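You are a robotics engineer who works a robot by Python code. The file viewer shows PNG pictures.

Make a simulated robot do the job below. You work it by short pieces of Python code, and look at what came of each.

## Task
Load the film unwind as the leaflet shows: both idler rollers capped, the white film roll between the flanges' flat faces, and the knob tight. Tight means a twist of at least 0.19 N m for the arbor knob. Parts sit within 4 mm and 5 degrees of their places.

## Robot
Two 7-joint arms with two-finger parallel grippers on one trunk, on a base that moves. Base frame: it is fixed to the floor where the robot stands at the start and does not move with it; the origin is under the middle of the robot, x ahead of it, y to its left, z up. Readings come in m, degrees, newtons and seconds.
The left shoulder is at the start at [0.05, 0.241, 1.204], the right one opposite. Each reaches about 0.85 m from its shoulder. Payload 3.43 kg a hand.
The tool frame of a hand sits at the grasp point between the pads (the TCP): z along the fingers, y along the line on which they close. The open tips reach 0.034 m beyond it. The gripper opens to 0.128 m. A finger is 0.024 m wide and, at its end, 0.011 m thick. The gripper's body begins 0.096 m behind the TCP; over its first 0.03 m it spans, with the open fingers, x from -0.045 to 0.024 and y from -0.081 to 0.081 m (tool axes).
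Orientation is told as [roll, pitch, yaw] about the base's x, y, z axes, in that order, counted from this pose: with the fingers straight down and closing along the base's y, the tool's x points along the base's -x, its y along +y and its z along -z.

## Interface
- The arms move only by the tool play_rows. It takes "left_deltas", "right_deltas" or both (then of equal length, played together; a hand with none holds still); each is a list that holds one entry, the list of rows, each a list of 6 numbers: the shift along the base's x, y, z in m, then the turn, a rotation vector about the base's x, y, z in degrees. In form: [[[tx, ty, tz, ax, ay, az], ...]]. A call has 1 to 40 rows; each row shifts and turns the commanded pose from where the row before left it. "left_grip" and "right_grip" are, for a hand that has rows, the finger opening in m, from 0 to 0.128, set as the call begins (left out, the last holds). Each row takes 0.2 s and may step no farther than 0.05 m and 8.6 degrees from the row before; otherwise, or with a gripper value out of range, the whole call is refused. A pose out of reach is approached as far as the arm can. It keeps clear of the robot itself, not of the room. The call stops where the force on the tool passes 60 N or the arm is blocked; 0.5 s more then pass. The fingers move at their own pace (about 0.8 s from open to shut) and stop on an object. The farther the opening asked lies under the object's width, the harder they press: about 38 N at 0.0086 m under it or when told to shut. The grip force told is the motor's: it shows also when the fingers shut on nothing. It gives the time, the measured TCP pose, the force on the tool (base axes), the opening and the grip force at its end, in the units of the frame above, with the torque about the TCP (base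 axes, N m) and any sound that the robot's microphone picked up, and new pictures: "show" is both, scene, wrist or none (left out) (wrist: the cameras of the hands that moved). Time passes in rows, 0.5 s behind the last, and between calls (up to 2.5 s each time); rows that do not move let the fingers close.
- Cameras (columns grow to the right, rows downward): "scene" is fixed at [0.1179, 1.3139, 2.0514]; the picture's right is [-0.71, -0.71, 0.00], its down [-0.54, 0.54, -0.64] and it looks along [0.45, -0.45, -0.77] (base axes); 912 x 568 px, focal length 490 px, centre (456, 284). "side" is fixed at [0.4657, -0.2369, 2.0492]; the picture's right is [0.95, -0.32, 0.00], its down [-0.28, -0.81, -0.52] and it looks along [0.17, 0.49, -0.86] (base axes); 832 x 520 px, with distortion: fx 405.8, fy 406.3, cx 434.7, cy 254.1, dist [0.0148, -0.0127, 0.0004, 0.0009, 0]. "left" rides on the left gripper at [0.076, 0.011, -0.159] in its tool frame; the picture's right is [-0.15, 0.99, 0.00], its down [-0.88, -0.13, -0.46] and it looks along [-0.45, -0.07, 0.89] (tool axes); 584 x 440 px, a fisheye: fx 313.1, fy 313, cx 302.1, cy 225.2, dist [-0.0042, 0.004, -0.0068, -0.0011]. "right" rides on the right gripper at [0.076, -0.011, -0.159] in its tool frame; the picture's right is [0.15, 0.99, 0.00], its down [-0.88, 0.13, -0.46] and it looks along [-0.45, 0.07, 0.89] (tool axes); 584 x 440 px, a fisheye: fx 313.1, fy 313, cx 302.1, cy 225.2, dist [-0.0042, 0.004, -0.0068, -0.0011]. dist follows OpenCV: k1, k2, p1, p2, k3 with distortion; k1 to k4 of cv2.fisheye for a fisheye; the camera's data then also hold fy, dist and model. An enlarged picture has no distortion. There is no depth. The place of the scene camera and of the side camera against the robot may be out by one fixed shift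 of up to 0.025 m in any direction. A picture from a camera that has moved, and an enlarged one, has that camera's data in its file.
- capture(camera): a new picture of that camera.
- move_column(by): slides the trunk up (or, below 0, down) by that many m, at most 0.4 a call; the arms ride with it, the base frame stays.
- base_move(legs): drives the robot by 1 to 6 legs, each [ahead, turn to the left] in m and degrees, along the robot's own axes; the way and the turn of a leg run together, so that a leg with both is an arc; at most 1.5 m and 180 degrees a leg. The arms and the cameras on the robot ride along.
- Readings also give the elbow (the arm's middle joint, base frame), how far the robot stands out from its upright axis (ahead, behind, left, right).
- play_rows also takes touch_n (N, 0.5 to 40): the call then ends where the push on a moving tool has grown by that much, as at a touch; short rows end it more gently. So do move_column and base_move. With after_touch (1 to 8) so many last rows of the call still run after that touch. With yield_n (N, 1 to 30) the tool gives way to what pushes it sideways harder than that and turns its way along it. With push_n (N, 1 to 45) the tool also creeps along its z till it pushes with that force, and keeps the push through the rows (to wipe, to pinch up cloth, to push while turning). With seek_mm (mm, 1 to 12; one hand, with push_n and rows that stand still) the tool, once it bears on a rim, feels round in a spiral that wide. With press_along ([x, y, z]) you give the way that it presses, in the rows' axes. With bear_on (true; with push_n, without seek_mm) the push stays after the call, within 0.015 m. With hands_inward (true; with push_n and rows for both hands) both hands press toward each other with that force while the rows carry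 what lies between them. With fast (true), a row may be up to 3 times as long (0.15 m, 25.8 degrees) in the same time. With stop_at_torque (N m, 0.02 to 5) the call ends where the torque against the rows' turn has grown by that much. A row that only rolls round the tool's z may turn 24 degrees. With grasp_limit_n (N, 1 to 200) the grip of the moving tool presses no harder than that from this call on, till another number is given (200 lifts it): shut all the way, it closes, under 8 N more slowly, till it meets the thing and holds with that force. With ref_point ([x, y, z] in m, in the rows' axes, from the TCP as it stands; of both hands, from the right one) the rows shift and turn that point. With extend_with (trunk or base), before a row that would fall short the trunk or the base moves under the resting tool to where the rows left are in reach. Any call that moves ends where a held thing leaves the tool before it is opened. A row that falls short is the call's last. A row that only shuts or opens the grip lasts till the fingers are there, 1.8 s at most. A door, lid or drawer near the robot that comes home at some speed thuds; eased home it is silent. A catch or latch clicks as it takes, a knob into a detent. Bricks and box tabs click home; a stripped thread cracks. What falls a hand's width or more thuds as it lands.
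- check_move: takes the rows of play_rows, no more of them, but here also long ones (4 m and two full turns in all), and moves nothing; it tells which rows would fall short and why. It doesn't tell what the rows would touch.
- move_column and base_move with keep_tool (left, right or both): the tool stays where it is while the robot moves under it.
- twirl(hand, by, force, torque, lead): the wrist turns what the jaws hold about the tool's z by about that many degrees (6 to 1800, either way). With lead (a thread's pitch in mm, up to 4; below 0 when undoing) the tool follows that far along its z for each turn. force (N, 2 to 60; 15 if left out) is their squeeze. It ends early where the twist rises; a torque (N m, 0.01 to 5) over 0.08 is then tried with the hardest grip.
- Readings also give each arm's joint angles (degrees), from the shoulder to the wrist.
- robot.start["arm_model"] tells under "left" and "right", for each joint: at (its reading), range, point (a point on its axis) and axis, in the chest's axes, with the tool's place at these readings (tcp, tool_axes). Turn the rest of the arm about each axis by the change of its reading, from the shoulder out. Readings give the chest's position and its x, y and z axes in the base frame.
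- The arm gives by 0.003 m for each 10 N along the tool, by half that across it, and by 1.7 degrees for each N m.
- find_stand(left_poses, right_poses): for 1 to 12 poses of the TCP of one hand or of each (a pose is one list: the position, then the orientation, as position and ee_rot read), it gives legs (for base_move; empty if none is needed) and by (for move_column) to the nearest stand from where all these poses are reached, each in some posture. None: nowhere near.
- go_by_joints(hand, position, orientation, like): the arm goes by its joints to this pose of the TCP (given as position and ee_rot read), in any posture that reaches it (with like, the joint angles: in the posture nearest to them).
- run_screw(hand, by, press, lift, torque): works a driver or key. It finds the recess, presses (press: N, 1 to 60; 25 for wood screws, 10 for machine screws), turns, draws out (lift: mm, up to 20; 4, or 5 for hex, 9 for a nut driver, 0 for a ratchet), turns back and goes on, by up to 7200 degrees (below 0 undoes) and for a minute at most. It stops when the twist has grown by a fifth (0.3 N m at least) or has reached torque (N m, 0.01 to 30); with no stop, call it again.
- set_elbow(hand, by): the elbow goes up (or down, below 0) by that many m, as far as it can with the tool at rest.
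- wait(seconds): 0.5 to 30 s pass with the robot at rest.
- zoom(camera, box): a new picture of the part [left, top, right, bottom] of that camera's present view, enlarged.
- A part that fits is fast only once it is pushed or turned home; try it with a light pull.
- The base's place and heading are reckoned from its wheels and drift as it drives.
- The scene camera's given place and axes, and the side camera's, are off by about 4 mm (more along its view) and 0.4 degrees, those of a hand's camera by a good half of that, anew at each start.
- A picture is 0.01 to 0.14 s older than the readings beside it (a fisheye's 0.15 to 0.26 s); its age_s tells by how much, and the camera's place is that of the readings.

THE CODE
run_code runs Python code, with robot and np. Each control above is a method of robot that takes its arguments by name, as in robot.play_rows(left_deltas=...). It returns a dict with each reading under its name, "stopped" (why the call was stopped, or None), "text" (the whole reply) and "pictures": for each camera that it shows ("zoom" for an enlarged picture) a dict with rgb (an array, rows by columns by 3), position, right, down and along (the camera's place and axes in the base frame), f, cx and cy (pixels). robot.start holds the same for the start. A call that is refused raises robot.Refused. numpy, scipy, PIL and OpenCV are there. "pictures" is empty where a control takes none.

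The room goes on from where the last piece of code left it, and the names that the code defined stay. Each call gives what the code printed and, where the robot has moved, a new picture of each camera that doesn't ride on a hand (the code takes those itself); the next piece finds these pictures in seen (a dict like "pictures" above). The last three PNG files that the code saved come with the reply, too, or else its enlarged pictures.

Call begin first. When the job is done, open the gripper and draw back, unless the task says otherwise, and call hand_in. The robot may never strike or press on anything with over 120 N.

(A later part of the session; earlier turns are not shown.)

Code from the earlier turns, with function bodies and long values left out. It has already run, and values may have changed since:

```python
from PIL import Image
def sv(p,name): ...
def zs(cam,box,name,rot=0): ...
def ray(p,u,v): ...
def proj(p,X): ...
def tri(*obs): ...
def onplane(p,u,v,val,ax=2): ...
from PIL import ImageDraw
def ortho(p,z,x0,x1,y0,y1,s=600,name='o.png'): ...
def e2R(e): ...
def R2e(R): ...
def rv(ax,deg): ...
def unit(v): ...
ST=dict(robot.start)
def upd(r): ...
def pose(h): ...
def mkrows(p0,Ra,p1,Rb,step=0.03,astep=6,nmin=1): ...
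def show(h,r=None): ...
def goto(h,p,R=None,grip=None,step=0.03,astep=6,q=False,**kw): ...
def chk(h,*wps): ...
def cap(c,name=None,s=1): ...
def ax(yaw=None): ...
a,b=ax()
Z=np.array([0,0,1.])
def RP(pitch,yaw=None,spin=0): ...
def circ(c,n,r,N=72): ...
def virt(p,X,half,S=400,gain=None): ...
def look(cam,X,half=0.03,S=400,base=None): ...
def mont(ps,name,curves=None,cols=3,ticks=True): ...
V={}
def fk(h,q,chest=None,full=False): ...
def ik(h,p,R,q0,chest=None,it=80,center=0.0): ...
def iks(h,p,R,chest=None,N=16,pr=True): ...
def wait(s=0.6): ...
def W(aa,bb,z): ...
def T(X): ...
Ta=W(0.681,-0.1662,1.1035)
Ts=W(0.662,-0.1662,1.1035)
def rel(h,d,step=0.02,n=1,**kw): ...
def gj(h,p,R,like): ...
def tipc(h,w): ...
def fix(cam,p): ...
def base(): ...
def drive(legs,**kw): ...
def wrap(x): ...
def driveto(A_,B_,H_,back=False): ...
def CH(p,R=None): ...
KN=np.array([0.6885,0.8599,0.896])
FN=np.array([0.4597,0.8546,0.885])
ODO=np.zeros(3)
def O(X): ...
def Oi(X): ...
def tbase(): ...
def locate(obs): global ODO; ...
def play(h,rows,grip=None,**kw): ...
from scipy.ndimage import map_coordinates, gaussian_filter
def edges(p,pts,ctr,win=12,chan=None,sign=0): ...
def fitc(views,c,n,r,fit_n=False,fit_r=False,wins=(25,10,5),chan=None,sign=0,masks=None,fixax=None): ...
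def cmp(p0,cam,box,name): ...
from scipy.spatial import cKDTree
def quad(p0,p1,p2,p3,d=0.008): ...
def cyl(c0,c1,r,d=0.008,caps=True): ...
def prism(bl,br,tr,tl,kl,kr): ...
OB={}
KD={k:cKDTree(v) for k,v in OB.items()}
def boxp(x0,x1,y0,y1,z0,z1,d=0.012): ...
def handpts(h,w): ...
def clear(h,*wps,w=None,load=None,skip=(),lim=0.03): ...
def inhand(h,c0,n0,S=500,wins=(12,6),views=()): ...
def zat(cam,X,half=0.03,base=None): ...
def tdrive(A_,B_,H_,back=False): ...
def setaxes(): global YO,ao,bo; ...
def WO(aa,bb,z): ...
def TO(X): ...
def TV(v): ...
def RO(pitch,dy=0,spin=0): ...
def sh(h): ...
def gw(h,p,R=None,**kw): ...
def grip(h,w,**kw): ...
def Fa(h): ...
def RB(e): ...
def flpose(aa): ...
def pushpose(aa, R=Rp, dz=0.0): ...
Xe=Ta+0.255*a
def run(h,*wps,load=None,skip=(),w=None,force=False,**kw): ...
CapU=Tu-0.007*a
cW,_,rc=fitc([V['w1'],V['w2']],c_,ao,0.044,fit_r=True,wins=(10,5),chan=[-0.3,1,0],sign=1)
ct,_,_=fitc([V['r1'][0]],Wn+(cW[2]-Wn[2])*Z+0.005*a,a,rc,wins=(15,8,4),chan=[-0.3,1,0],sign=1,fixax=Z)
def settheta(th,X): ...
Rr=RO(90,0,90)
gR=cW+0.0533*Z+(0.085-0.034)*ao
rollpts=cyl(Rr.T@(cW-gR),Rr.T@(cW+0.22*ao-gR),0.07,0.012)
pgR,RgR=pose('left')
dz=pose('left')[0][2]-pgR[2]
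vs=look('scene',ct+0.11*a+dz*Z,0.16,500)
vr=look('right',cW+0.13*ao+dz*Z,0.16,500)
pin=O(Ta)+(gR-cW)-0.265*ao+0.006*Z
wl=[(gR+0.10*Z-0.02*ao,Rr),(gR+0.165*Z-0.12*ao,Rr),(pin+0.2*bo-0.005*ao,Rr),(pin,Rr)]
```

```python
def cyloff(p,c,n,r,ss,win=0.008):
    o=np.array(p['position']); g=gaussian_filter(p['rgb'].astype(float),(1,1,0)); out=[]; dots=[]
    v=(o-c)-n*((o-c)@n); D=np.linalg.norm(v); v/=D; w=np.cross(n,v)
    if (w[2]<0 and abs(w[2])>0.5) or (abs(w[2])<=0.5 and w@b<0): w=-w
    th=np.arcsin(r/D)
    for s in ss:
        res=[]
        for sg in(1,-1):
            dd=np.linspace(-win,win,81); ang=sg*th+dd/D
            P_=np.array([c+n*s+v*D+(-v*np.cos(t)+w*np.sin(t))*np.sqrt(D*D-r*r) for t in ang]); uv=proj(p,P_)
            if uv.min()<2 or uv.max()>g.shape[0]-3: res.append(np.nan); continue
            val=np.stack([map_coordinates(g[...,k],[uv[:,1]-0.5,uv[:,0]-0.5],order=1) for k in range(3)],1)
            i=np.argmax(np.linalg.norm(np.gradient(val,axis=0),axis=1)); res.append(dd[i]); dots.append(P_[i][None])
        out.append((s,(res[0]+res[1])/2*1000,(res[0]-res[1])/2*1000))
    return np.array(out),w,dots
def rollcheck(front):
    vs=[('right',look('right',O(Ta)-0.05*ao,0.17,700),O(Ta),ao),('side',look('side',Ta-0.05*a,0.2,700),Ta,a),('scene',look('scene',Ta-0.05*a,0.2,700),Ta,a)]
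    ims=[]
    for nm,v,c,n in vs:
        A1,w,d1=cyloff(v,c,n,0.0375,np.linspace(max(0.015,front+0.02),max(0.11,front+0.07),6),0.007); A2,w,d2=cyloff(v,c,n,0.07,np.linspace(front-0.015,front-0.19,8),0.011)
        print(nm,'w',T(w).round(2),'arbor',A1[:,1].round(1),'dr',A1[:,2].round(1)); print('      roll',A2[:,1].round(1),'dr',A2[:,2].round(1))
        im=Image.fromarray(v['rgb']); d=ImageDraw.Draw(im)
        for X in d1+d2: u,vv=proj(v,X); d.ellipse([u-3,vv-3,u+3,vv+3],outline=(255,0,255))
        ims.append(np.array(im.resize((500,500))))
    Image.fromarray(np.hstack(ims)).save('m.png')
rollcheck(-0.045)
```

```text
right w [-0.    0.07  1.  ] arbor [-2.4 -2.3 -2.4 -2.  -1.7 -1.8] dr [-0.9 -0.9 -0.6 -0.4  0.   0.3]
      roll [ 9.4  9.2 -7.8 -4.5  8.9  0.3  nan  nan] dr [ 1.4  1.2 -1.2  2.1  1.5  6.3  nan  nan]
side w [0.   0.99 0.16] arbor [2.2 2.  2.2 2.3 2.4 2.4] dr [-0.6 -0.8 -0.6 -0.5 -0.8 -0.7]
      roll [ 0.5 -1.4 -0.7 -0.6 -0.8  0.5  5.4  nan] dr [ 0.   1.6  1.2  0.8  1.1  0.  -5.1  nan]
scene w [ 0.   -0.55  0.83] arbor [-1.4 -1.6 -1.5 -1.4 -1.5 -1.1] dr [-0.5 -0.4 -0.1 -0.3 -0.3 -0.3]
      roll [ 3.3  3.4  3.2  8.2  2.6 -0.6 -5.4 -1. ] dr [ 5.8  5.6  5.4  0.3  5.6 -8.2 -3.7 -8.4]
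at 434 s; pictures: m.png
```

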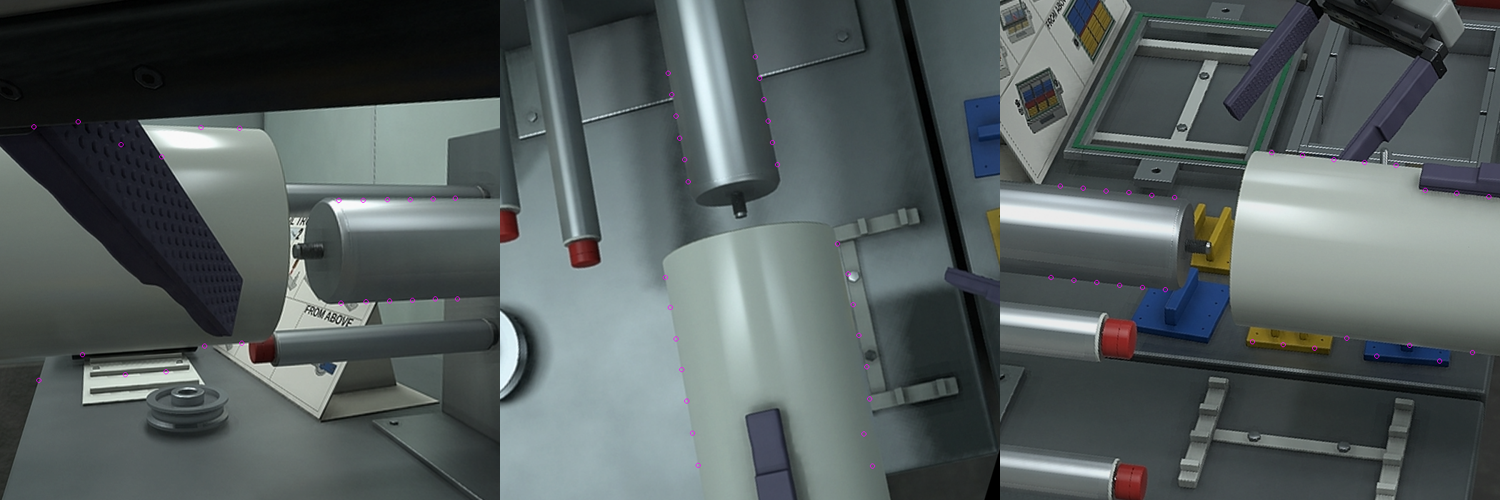

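```python
rel('left',-0.0102*Z+0.0042*bo+0.02*ao,step=0.004); wait(1.5); sh('left')
def rollcheck(front,off={'right':-0.002,'side':0.002,'scene':-0.0014}):
    vs=[('right',look('right',O(Ta)-0.05*ao,0.17,700),O(Ta),ao),('side',look('side',Ta-0.05*a,0.2,700),Ta,a),('scene',look('scene',Ta-0.05*a,0.2,700),Ta,a)]
    ims=[]
    for nm,v,c,n in vs:
        w=cyloff(v,c,n,0.0375,[0.05])[1]; c=c+w*off[nm]
        A1,w,d1=cyloff(v,c,n,0.0375,np.linspace(max(0.015,front+0.02),max(0.11,front+0.07),6),0.004); A2,w,d2=cyloff(v,c,n,0.07,np.linspace(front-0.015,front-0.19,8),0.004)
        print(nm,'arbor',A1[:,1].round(1),'dr',A1[:,2].round(1)); print('      roll',A2[:,1].round(1),'dr',A2[:,2].round(1))
        im=Image.fromarray(v['rgb']); d=ImageDraw.Draw(im)
        for X in d1+d2: u,vv=proj(v,X); d.ellipse([u-3,vv-3,u+3,vv+3],outline=(255,0,255))
        ims.append(np.array(im.resize((450,450))))
    Image.fromarray(np.hstack(ims)).save('m.png')
rollcheck(-0.025)
```

```text
left abz [ 0.4855 -0.1599  1.1521] z [1.    0.003 0.005] F [ -0.4  -0.1 -21.6] M [0.01 1.25 0.  ] w 0.0328 g 38.4 
right arbor [-0.6 -0.4 -0.5 -0.3  0.4  0.3] dr [-0.8 -0.8 -0.6 -0.7  0.1  0.2]
      roll [0.5 0.6 0.8 0.2 0.5 0.  1.6 nan] dr [ 0.1  0.2 -0.3  0.   0.2 -1.   1.9  nan]
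side arbor [0.1 0.  0.2 0.2 0.3 0.4] dr [-0.6 -0.6 -0.6 -0.7 -0.8 -0.8]
      roll [ 2.2  2.2 -0.8 -1.2 -1.5 -1.3  1.3  1.4] dr [-0.8 -1.2  1.8  1.9  2.1  2.2 -1.  -1.2]
scene arbor [-0.5 -0.1 -0.2 -0.   0.   0.2] dr [-0.2 -0.4 -0.1 -0.3 -0.2 -0.2]
      roll [-2.  -1.8 -1.7 -1.9 -2.   0.2  0.  -3.1] dr [ 0.2  0.3  0.2  0.2 -0.1  2.3  2.4 -0.6]
at 437 s; pictures: scene, side, m.png
```

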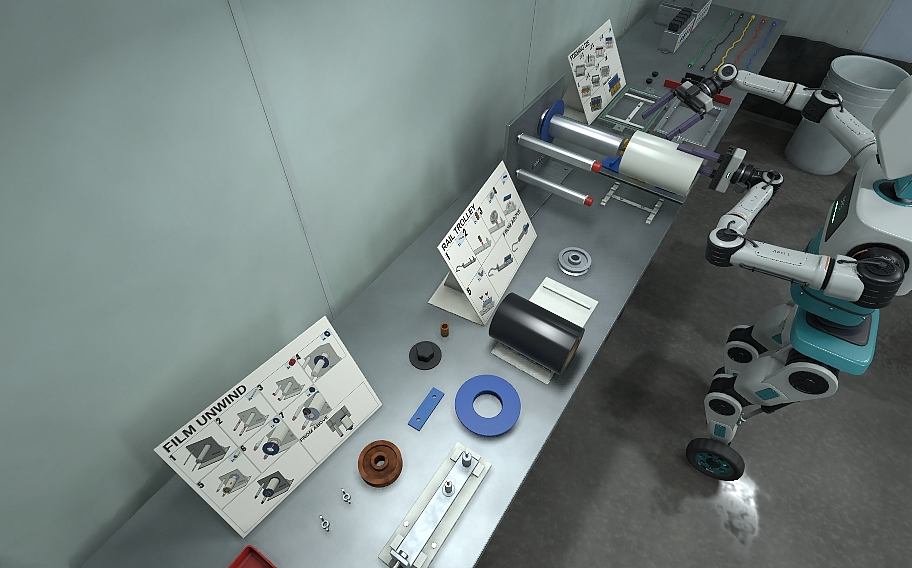

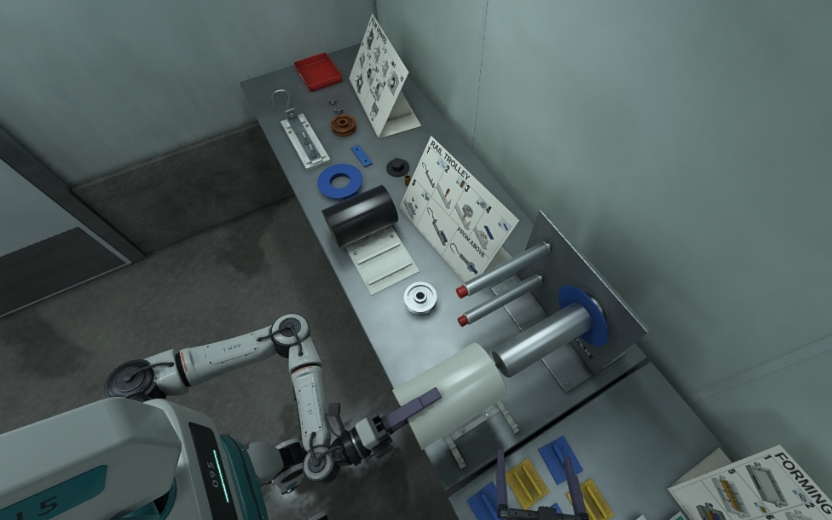

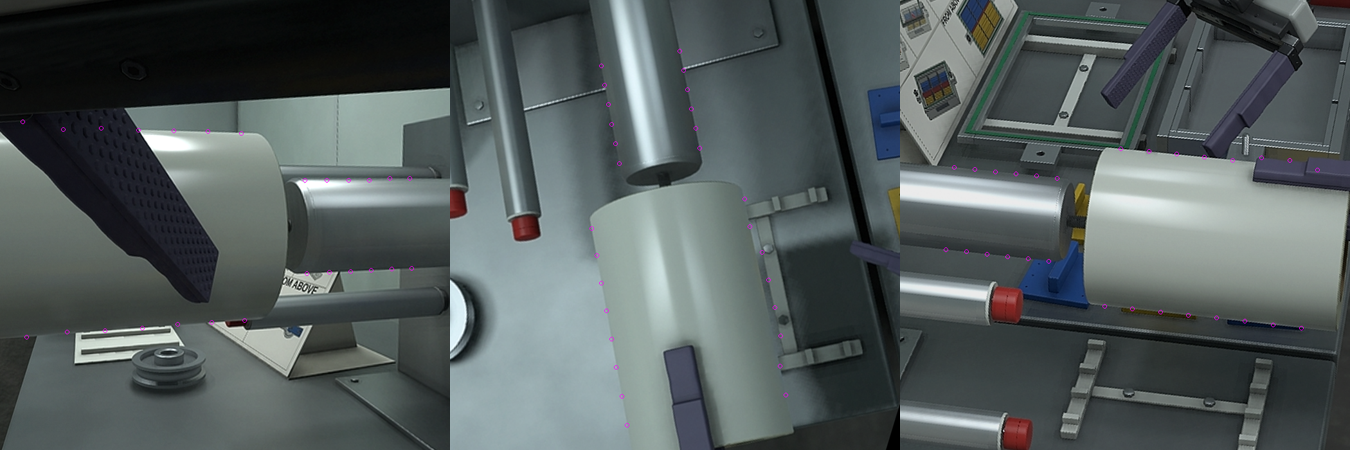

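```python
rel('left',-0.002*bo)
r=rel('left',0.018*ao,step=0.003,touch_n=6); sh('left')
for i in range(4):
    if r['stopped']: break
    r=rel('left',0.008*ao,step=0.001,touch_n=8); sh('left')
```

```text
left abz [ 0.5049 -0.1614  1.1516] z [1.    0.003 0.005] F [ -0.5  -0.  -21.2] M [ 0.    1.29 -0.01] w 0.0328 g 37.7 
left abz [ 0.5107 -0.1626  1.152 ] z [1.    0.003 0.003] F [ -1.2   0.6 -21.5] M [0.07 1.31 0.02] w 0.0328 g 37.9 
left abz [ 0.5212 -0.1614  1.1508] z [1.    0.003 0.003] F [  0.5  -0.4 -20.8] M [-0.    1.27 -0.01] w 0.0328 g 38.2 
left abz [ 0.5283 -0.1617  1.1507] z [1.    0.003 0.005] F [  0.6  -0.1 -20.7] M [-0.    1.27 -0.01] w 0.0328 g 38.0 
left abz [ 0.5373 -0.1617  1.1518] z [1.    0.004 0.002] F [ -0.4  -0.3 -21.4] M [ 0.05  1.32 -0.01] w 0.0328 g 38.1
at 448 s; pictures: scene, side
```

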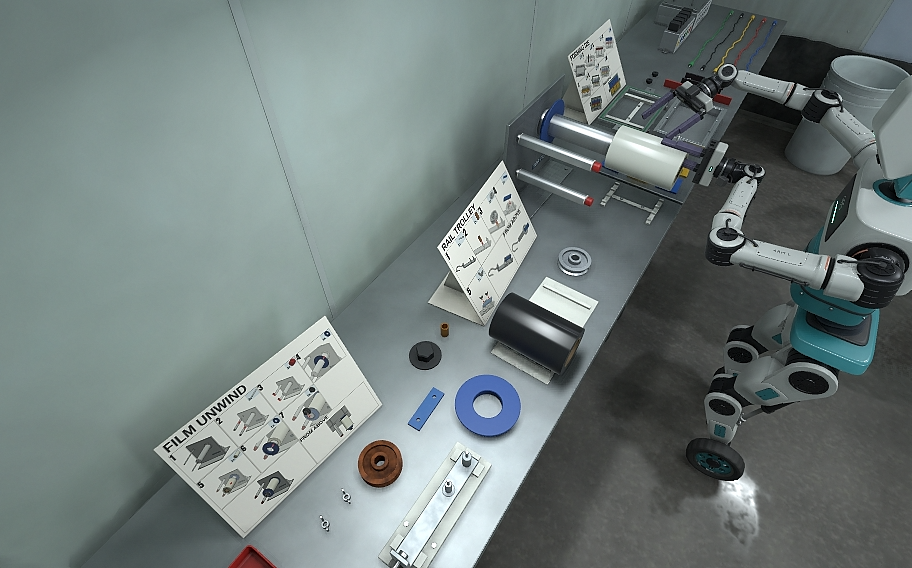

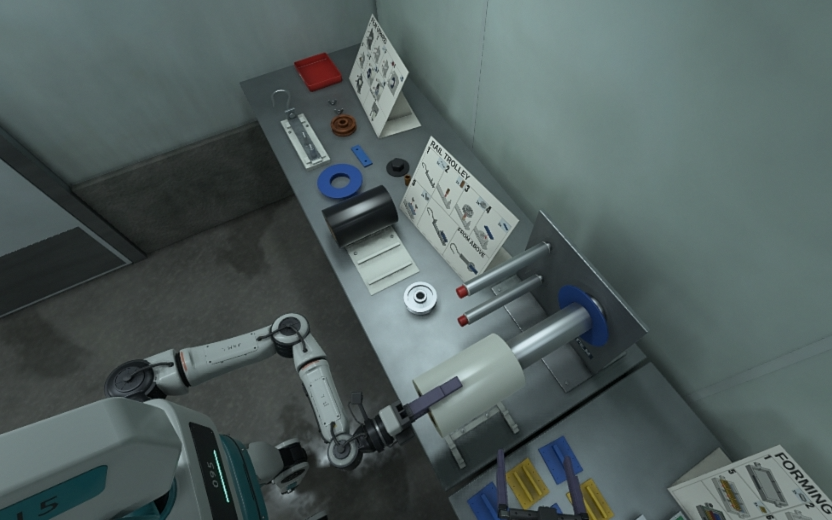

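```python
p,R=pose('left'); chk('left',(p+0.105*ao,R))
for i in range(4):
    r=rel('left',0.024*ao,step=0.003,touch_n=12); sh('left')
    if r['stopped']: break
if not r['stopped']:
    r=rel('left',0.009*ao,step=0.001,touch_n=8); sh('left')
```

```text
2 rows: every row is in reach
left abz [ 0.5609 -0.1612  1.151 ] z [1.    0.006 0.003] F [ -0.5   0.3 -21.2] M [ 0.01  1.28 -0.02] w 0.0328 g 37.8 
left abz [ 0.5851 -0.161   1.1511] z [1.    0.003 0.003] F [ -0.   -0.6 -20.8] M [0.   1.26 0.01] w 0.0328 g 37.8 
left abz [ 0.6081 -0.1614  1.1517] z [1.    0.003 0.005] F [  0.8  -0.9 -20. ] M [-0.03  1.14 -0.14] w 0.0328 g 38.1 
left abz [ 0.6308 -0.1601  1.1522] z [1.    0.003 0.005] F [  0.   -1.5 -20.8] M [-0.02  1.23 -0.07] w 0.0328 g 37.8 
left abz [ 0.6401 -0.1612  1.152 ] z [1.    0.003 0.005] F [ -0.6  -1.5 -20.8] M [-0.01  1.25 -0.03] w 0.0328 g 38.3
at 458 s; pictures: scene, side
```

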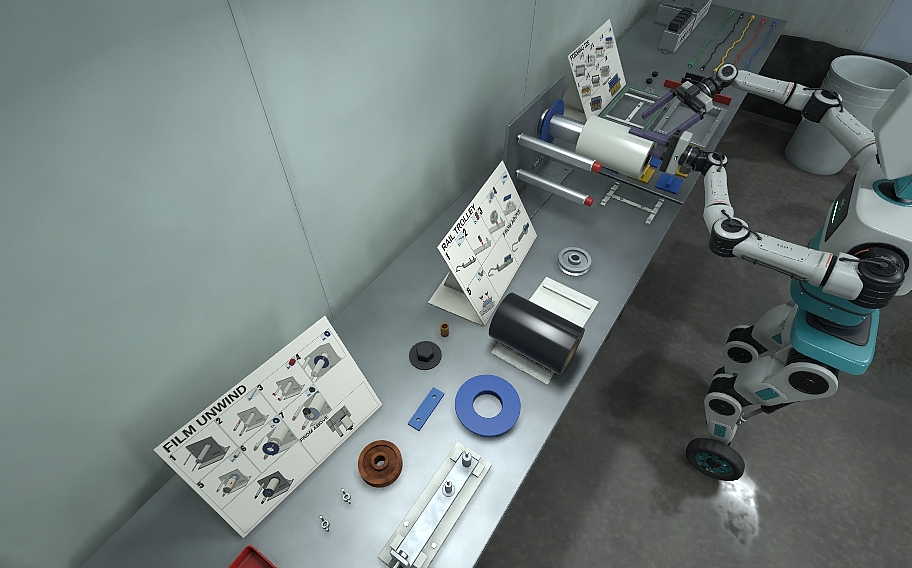

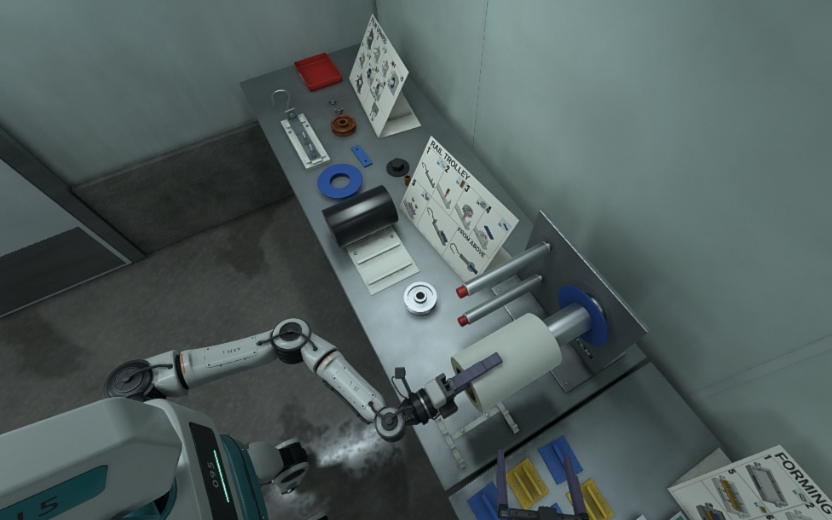

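```python
for i in range(6):
    rel('left',-0.0012*Z,n=2); wait(0.5); sh('left')
    if ST['left_wrist_force'][2]>-6: break
grip('left',0.042); wait(1.0); sh('left')
grip('left',0.054); wait(1.0); sh('left')
```

```text
left abz [ 0.6404 -0.1613  1.1518] z [1.    0.004 0.009] F [  0.1  -1.  -19.9] M [-0.04  1.2  -0.03] w 0.0328 g 37.8 
left abz [ 0.6403 -0.1613  1.1516] z [1.    0.001 0.014] F [  0.7  -2.7 -17.6] M [-0.05  1.1  -0.05] w 0.0328 g 38.0 
left abz [ 0.6407 -0.1619  1.1512] z [1.    0.001 0.016] F [  0.9  -2.7 -16.6] M [-0.09  0.99 -0.1 ] w 0.0328 g 38.4 
left abz [ 0.6407 -0.1618  1.1512] z [1.    0.001 0.016] F [ -1.1  -2.3 -14.2] M [-0.09  0.92 -0.12] w 0.0328 g 37.9 
left abz [ 0.6407 -0.1621  1.1511] z [1.    0.003 0.017] F [ -0.1  -2.4 -10.3] M [-0.12  0.73 -0.06] w 0.0328 g 37.6 
left abz [ 0.6408 -0.1622  1.151 ] z [1.    0.001 0.017] F [ 0.6 -3.8 -6.8] M [-0.17  0.9  -0.08] w 0.0328 g 38.1 
left abz [ 0.6405 -0.1608  1.1473] z [1.    0.001 0.017] F [-1.4  1.6  3.3] M [ 0.02  0.12 -0.02] w 0.0422 g 1.3 
left abz [ 0.6406 -0.1609  1.1471] z [1.    0.001 0.017] F [-1.4 -0.9  2.9] M [-0.01  0.1   0.  ] w 0.0422 g 1.6 
left abz [ 0.6396 -0.1617  1.1446] z [1.    0.001 0.017] F [-0.   0.3 -0.5] M [0.01 0.02 0.02] w 0.054 g 0.1 
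left abz [ 0.6397 -0.1616  1.1445] z [1.    0.001 0.017] F [ 0.1 -0.   0.1] M [-0.03  0.01  0.01] w 0.054 g 0.0
at 470 s; pictures: scene, side
```

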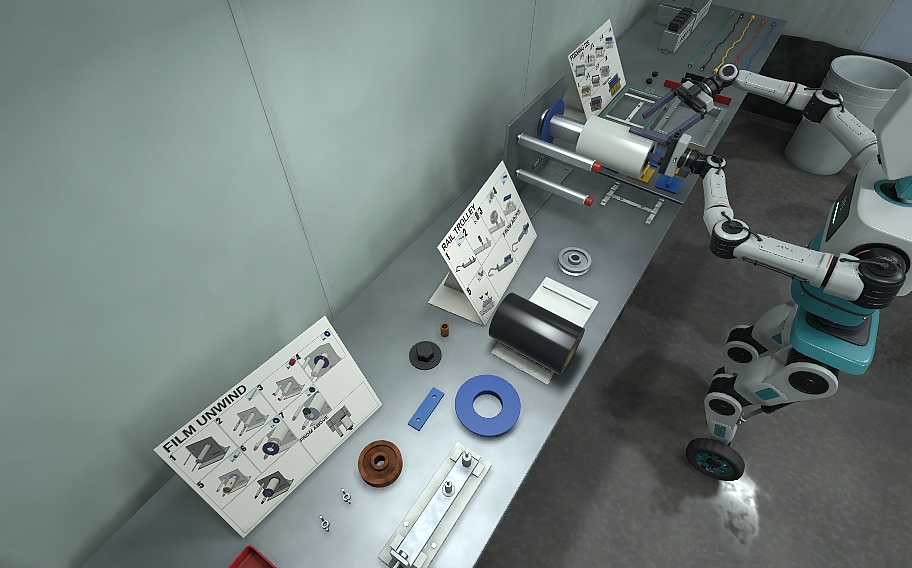

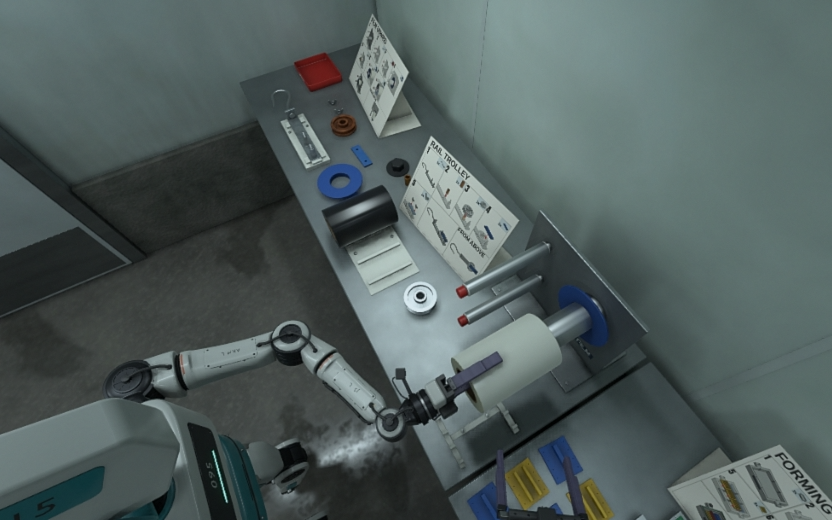

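```python
rel('left',0.003*Z)
r=rel('left',-0.105*ao,step=0.005,touch_n=4); sh('left')
pp=WO(0.535,-0.162,1.100)
chk('left',(pp,Rr),(pp+0.15*ao,Rr))
gw('left',pp,Rr,grip=0.096,step=0.01)
mont([look('left',WO(0.588,-0.163,1.102),0.09,500),look('scene',W(0.588,-0.163,1.102),0.12,500)],'m.png',ticks=False)
```

```text
left abz [ 0.5371 -0.1625  1.1475] z [1.    0.001 0.016] F [-0.7  1.  -1.1] M [ 0.    0.01 -0.01] w 0.054 g 0.1 
3 rows: every row is in reach
left abz [ 0.533  -0.1628  1.0997] z [ 1.     0.001 -0.   ] F [-1.1 -0.2 -0.5] M [-0.02 -0.01 -0.03] w 0.0962 g 0.1 
   err mm [-2.  -0.8 -0.3] J [71.7, 0.4, -89.5, 90.4, -18.3, -89.6, -0.4]
at 477 s; pictures: scene, side, m.png
```

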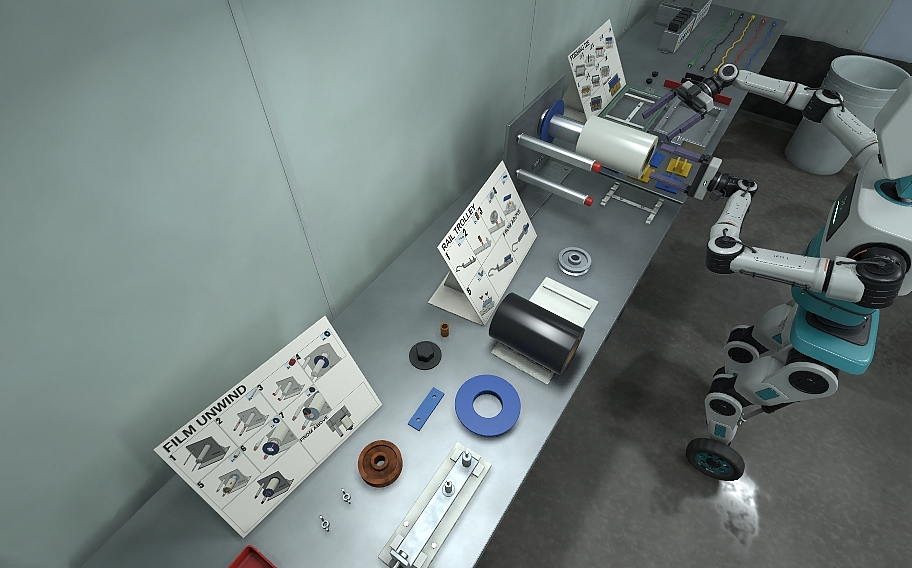

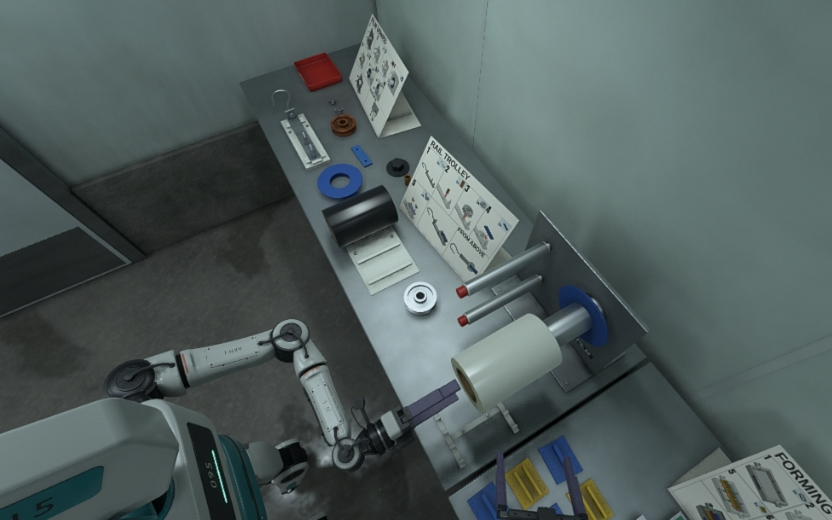

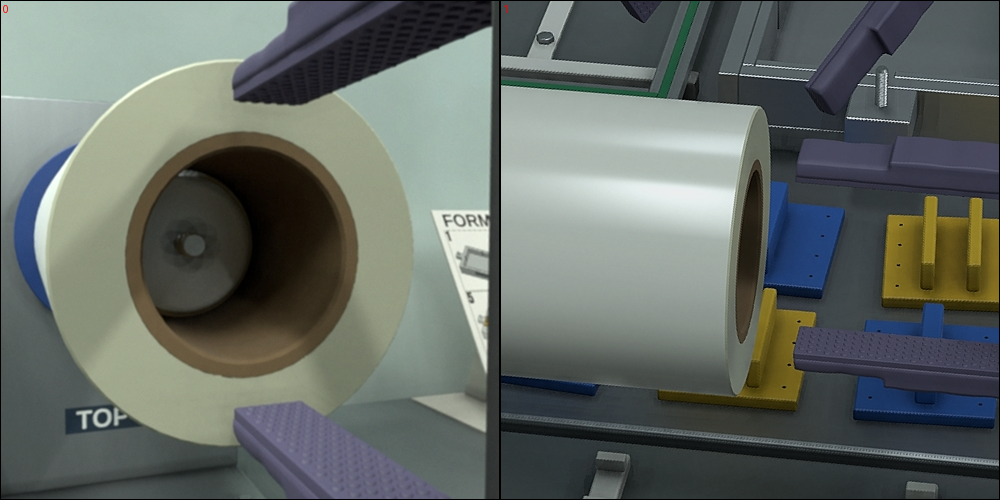

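```python
for i in range(4):
    r=rel('left',0.032*ao,step=0.004,touch_n=22); sh('left')
    if r['stopped']: break
if not r['stopped']:
    r=rel('left',0.026*ao,step=0.001,touch_n=16); sh('left')
wait(0.6)
mont([look('scene',Xe-0.01*a,0.1,500),look('side',Xe-0.01*a,0.1,500),look('right',O(Ta)+0.02*ao,0.1,500)],'m.png',ticks=False)
```

```text
left abz [ 0.5624 -0.1605  1.0996] z [1.    0.003 0.002] F [-6.1 -0.1 -2. ] M [-0.02  0.17  0.11] w 0.0963 g 0.0 
left abz [ 0.5944 -0.1618  1.1012] z [1.    0.001 0.002] F [-5.6  0.2  0.1] M [-0.04 -0.17 -0.09] w 0.0963 g 0.1 
left abz [ 0.6271 -0.1621  1.101 ] z [1.    0.001 0.002] F [-5.2  0.2 -0.2] M [-0.04  0.02 -0.1 ] w 0.0963 g 0.1 
left abz [ 0.6591 -0.1599  1.1014] z [ 1.    -0.001  0.002] F [-6.5 -0.9 -0.3] M [ 0.05  0.05 -0.05] w 0.0963 g 0.1 
  > stopped in row 24 (left hand): the force on the tool changed by as much as was asked; the commanded pose now lies on the row's line, as far along as the tool got
left abz [ 0.6764 -0.1601  1.1011] z [ 1.     0.001 -0.   ] F [-5.7  1.1 -0.2] M [-0.01  0.01 -0.04] w 0.0963 g 0.0 STOP
at 491 s; pictures: scene, side, m.png
```

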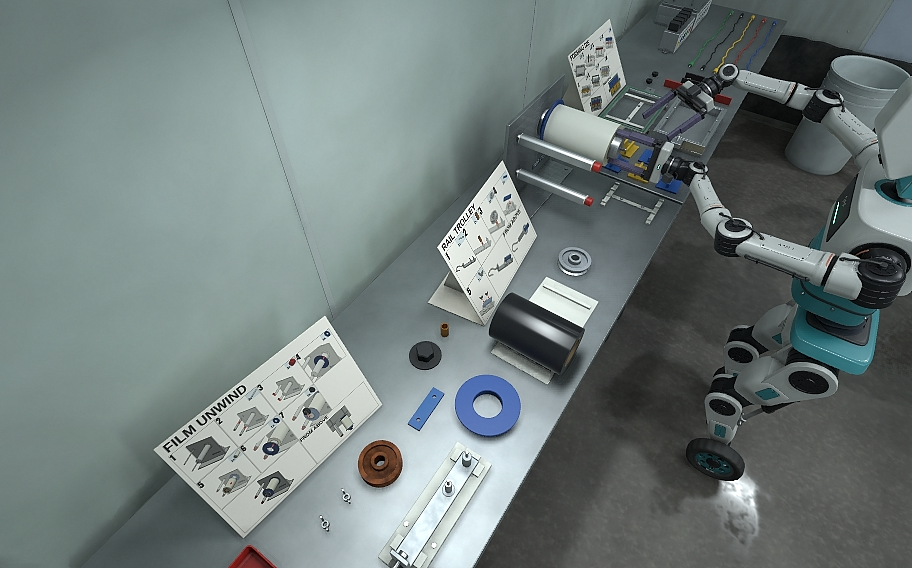

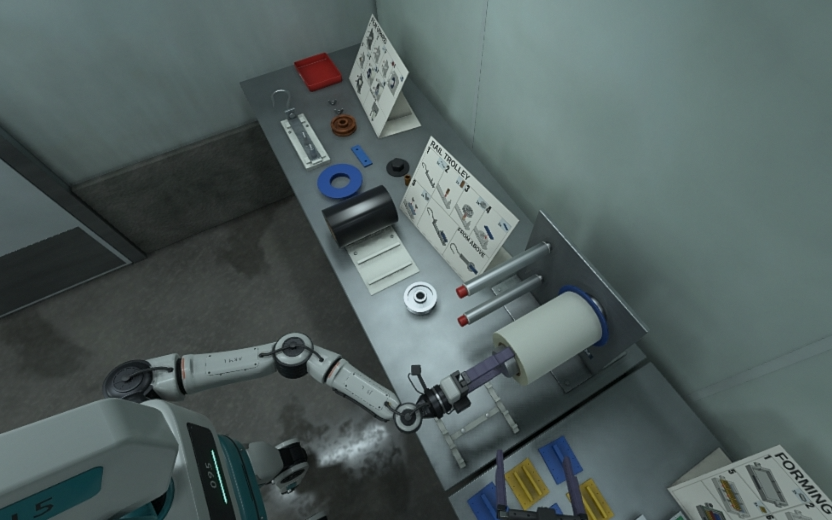

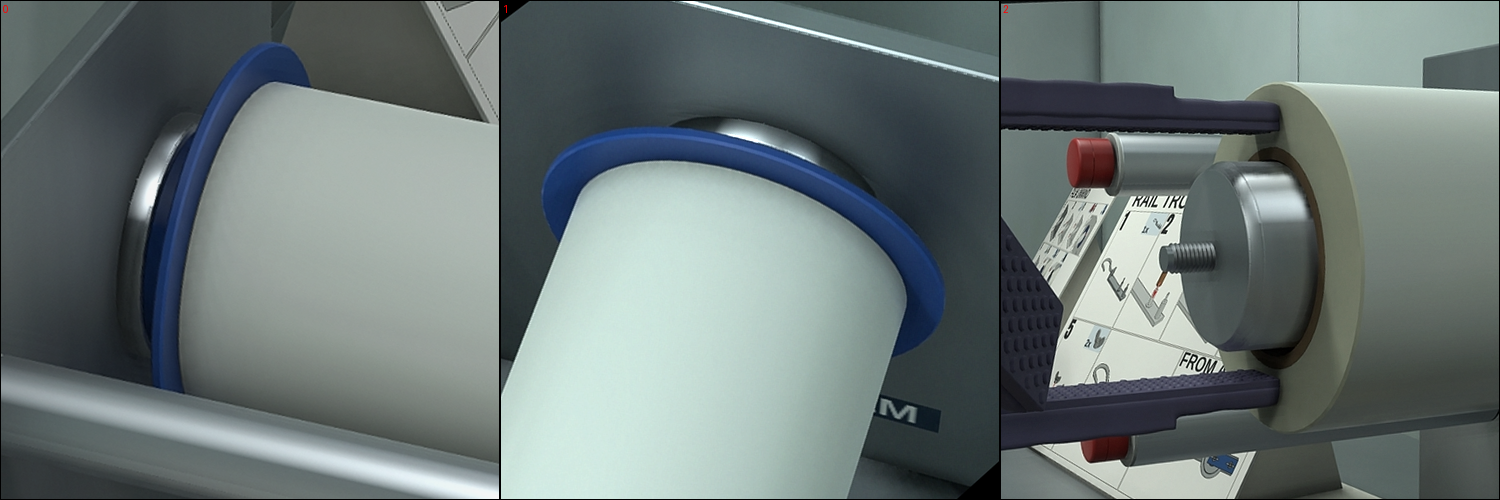

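```python
OB['white']=cyl(W(0.709,-0.163,1.102),W(0.929,-0.163,1.102),0.07); KD['white']=cKDTree(OB['white'])
rel('left',-0.075*ao,step=0.01)
run('right',(WO(0.55,-0.40,1.2),RO(60,30)),CH([0.50,-0.28,1.26],RP(60,0)),grip=0.115,step=0.025)
run('left',(WO(0.54,0.0,1.18),RO(75,0,45)),CH([0.50,0.26,1.26],RP(60,0)),grip=0.075,step=0.025)
```

```text
4 rows: every row is in reach
clearance<30 mm: {}
right abz [ 0.437  -0.3632  1.2577] z [ 0.867  0.009 -0.498] F [-0.7 -0.4 -0.4] M [0.02 0.03 0.  ] w 0.115 g 0.2 
   J [140.5, 68.8, -107.6, 127.9, 70.2, -71.4, 63.1] elbow [ 0.07 -0.61  1.3 ]
8 rows: every row is in reach
clearance<30 mm: {}
left abz [0.4289 0.1764 1.2621] z [ 0.867  0.004 -0.498] F [ 0.  -0.5  0.2] M [ 0.    0.01 -0.02] w 0.0752 g 0.1 
   J [70.4, 41.5, -21.3, 128.3, 47.3, -113.7, 42.9] elbow [0.21 0.36 1.14]
at 502 s; pictures: scene, side
```

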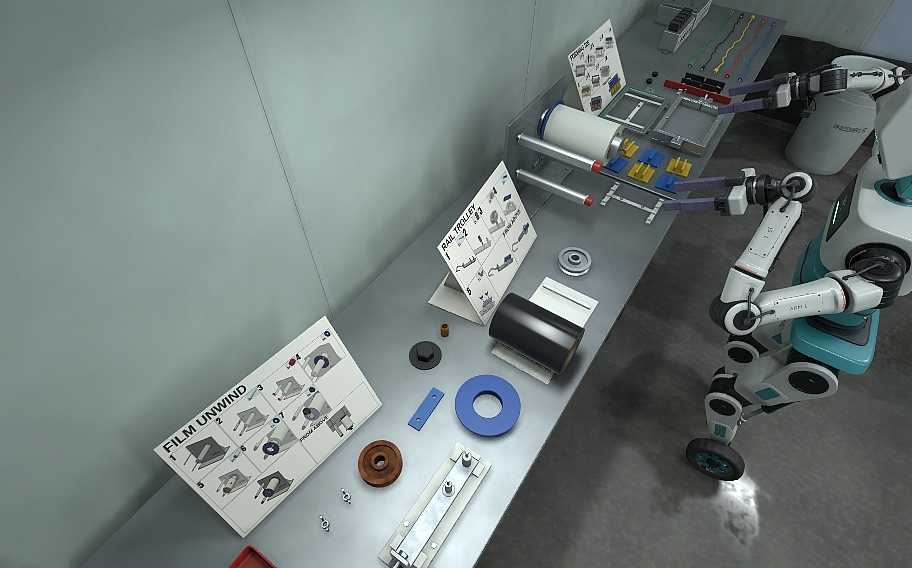

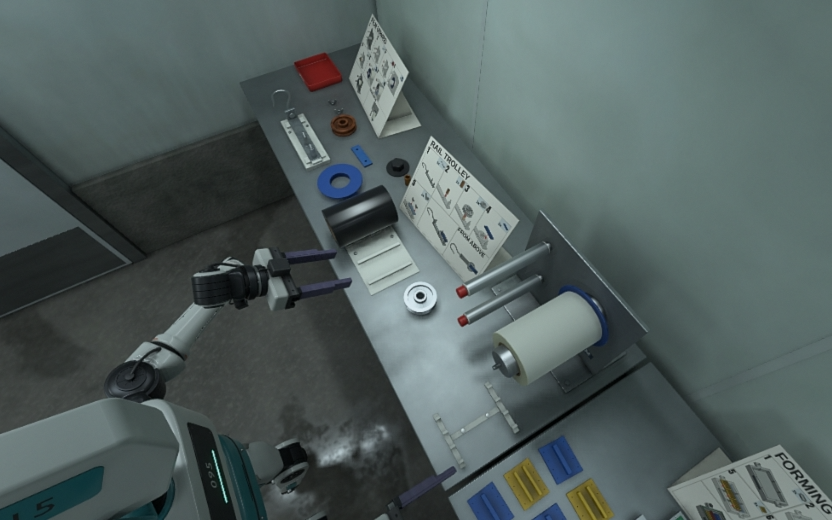

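```python
if pose('left')[0][2]>1.24 and pose('right')[0][2]>1.24:
    tdrive(0.05,0.56,0); wait(0.6)
    KT=np.array([KN[0],KN[1],0.895])
    L=[look('left',O(KT),0.1),look('right',O(KT),0.1),look('right',O(CapU),0.1) ]
    mont(L,'m.png')
```

```text
> stands out: [0.537, 0.28, 0.513, 0.588]
  > stops so far: 1
base a,b,hd [0.1348 0.536  0.4   ] stop None
true est [0.072  0.5429 0.05  ]
at 513 s; pictures: scene, side, m.png
```

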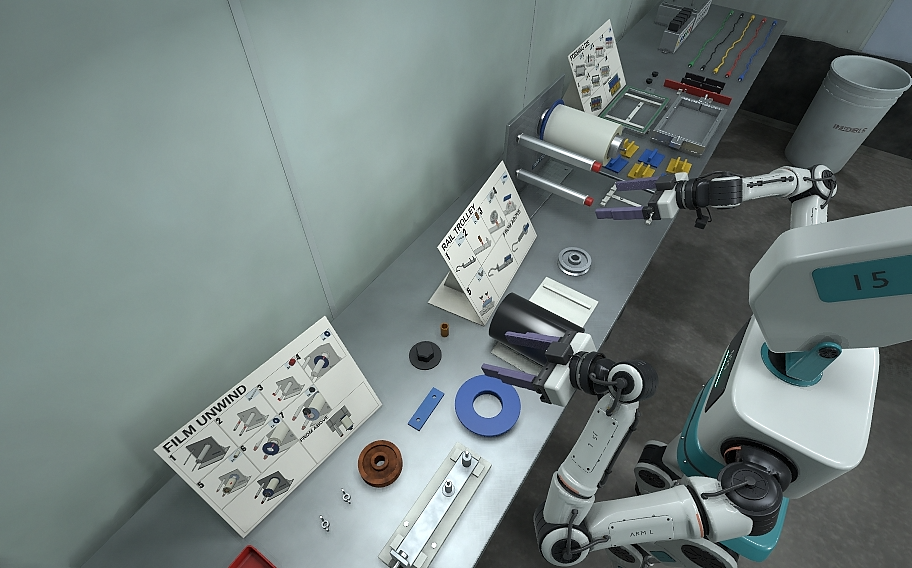

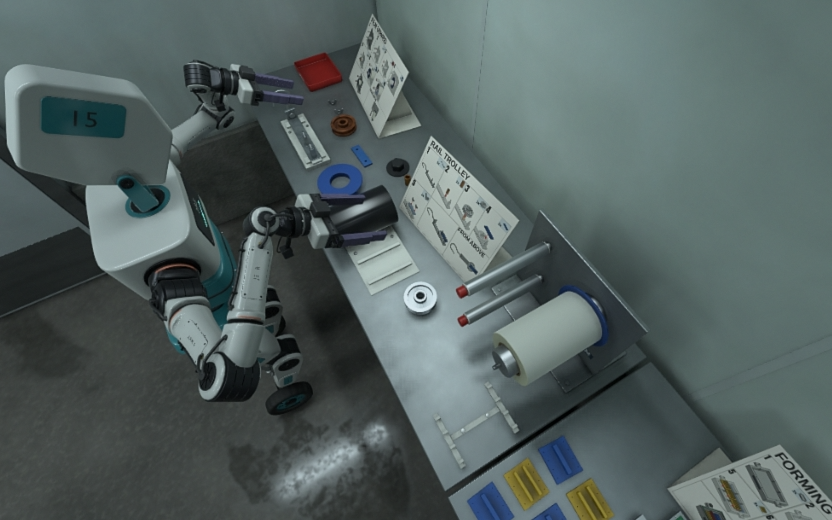

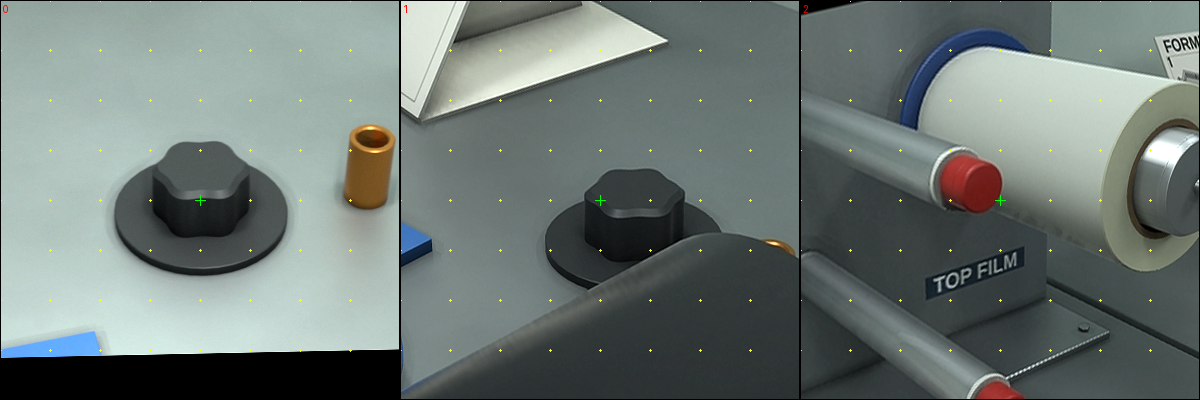

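```python
locate([(KT,L[0],201,166),(KT,L[1],235,189),(CapU,L[2],183,188)]); setaxes()
r=upd(robot.set_elbow(hand='left',by=0.1)); print(ST['left_joint angles'],ST['left_elbow'])
OB.pop('flN'); KD.pop('flN')
fN=O(FN)
run('left',(fN+0.22*Z-0.03*ao+0.03*bo,RO(25,20)),step=0.025)
V['n1']=look('left',fN,0.11,500)
psi=YO+55; f_,u_=ax(psi); Rf=RP(0,psi)
run('left',(fN+0.06*u_+0.08*Z,Rf),step=0.02)
V['n2']=look('left',fN,0.11,500)
cN,_,_=fitc([V['n1'],V['n2']],fN,Z,0.085,wins=(20,10,5),chan=[-0.5,0,0.5],sign=-1)
mont([V['n1'],V['n2']],'m.png',curves=[circ(cN,Z,0.085,200),circ(cN,Z,0.0395)],ticks=False)
```

```text
ODO [0.086  0.0073 0.1288] res mm [2.8 1.9 0.3] true base [0.0502 0.5447 0.2712]
[97.6, 62.6, -57.7, 128.4, 63.1, -90.9, 58.9] [0.1347, 1.0933, 1.2341]
3 rows: every row is in reach
clearance<30 mm: {}
left abz [0.5812 0.7831 1.1063] z [ 0.401  0.144 -0.905] F [-0.2 -1.  -0.2] M [0.02 0.01 0.  ] w 0.0752 g 0.1 
   J [91.6, 43.1, -69.3, 103.6, 70.8, -105.2, 73.2] elbow [0.34 0.99 1.21]
3 rows: every row is in reach
clearance<30 mm: {}
left abz [0.5637 0.7883 0.9638] z [-0.002 -0.005 -1.   ] F [-1.2 -0.8 -0.8] M [ 0.04 -0.01  0.  ] w 0.0752 g 0.1 
   J [79.2, 42.3, -74.0, 88.5, 82.0, -98.4, 99.5] elbow [0.34 0.98 1.16]
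fit c [0.5439 0.8588 0.8859] n [0. 0. 1.] r 0.0850 med res mm 0.17 171
at 520 s; pictures: scene, side, m.png
```

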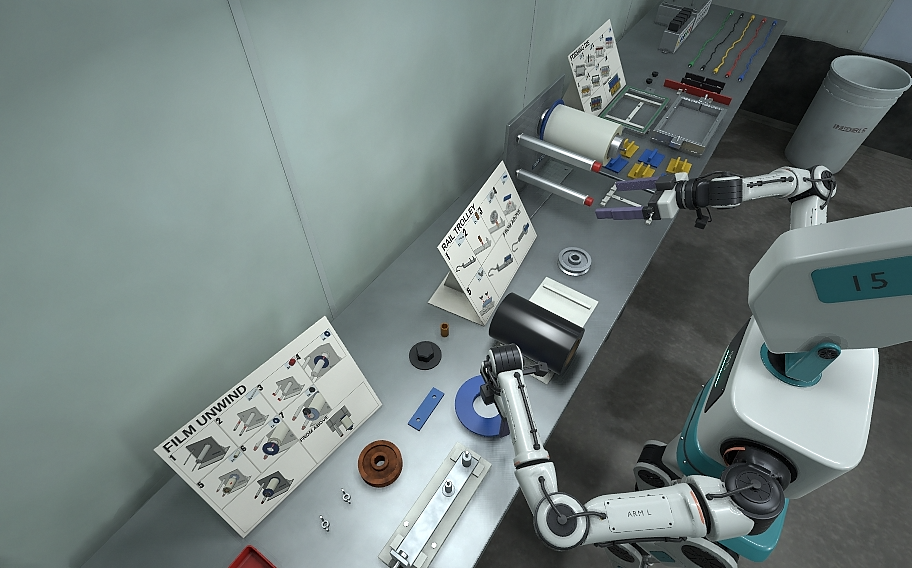

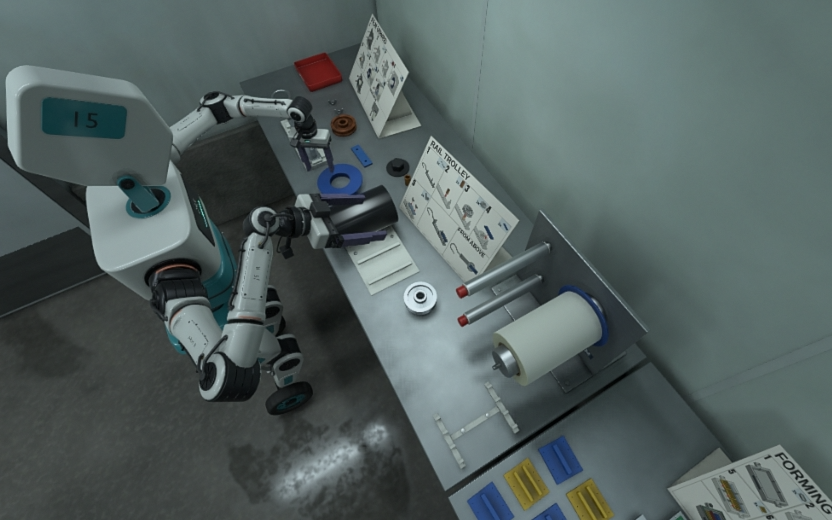

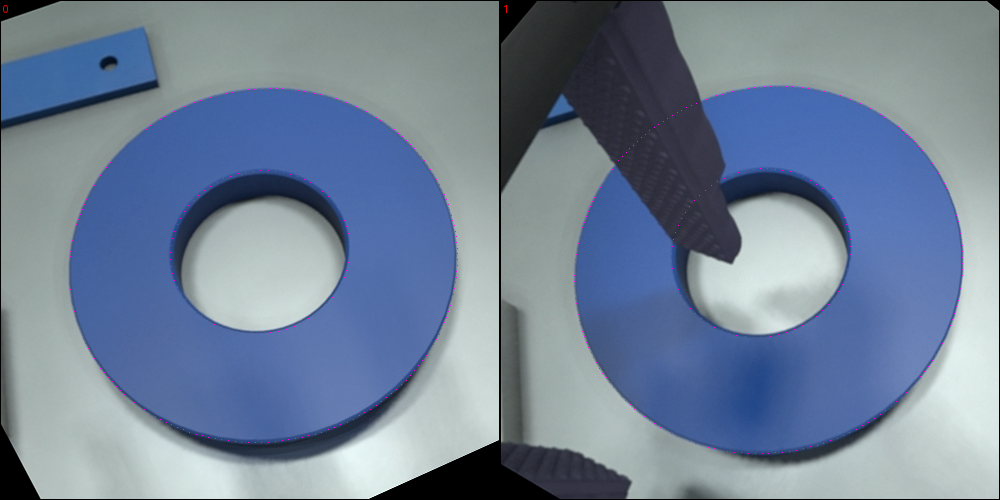

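```python
gN=np.array([cN[0],cN[1],0.903])+0.0605*u_
clear('left',(gN,Rf))
goto('left',gN+0.035*Z,Rf,q=True,step=0.01)
r=gw('left',gN,Rf,step=0.004,touch_n=4)
if not r['stopped']:
    grip('left',0.0); wait(0.6); sh('left')
    p,R=pose('left'); fc=R.T@(cN-p); fn=R.T@Z
    rel('left',0.04*Z,step=0.005); wait(0.6); sh('left')
    fc,fn,v1=inhand('left',fc,fn); print(fc,fn)
    mont([v1],'m.png',ticks=False)
```

```text
clearance<30 mm: {'fing/table': (0.007, 0)}
left abz [0.5612 0.7836 0.9022] z [ 0.001  0.004 -1.   ] F [ 0.9  0.4 -0.3] M [-0.02  0.   -0.01] w 0.0752 g 0.1 
   err mm [-0.2 -0.3 -0.8] J [72.9, 41.8, -76.0, 88.7, 77.0, -92.0, 99.6]
left abz [0.5612 0.7835 0.9023] z [ 0.004  0.003 -1.   ] F [0.2 0.8 0. ] M [-0.05 -0.03 -0.02] w 0.0471 g 38.0 
left abz [0.5612 0.7835 0.9023] z [ 0.003  0.002 -1.   ] F [-0.4 -0.1  0.6] M [ 0.04 -0.04 -0.01] w 0.0471 g 37.9 
left abz [0.5597 0.7841 0.9416] z [-0.002  0.006 -1.   ] F [ 0.1 -0.5 -2. ] M [ 0.07  0.1  -0.01] w 0.0471 g 37.5 
fit c [0.5399 0.8582 0.9234] n [-0.0039 -0.0065  1.    ] r 0.0850 med res mm 0.08 69
[ 0.0014 -0.0588  0.0179] [ 0.004   0.0062 -1.    ]
at 529 s; pictures: scene, side, m.png
```

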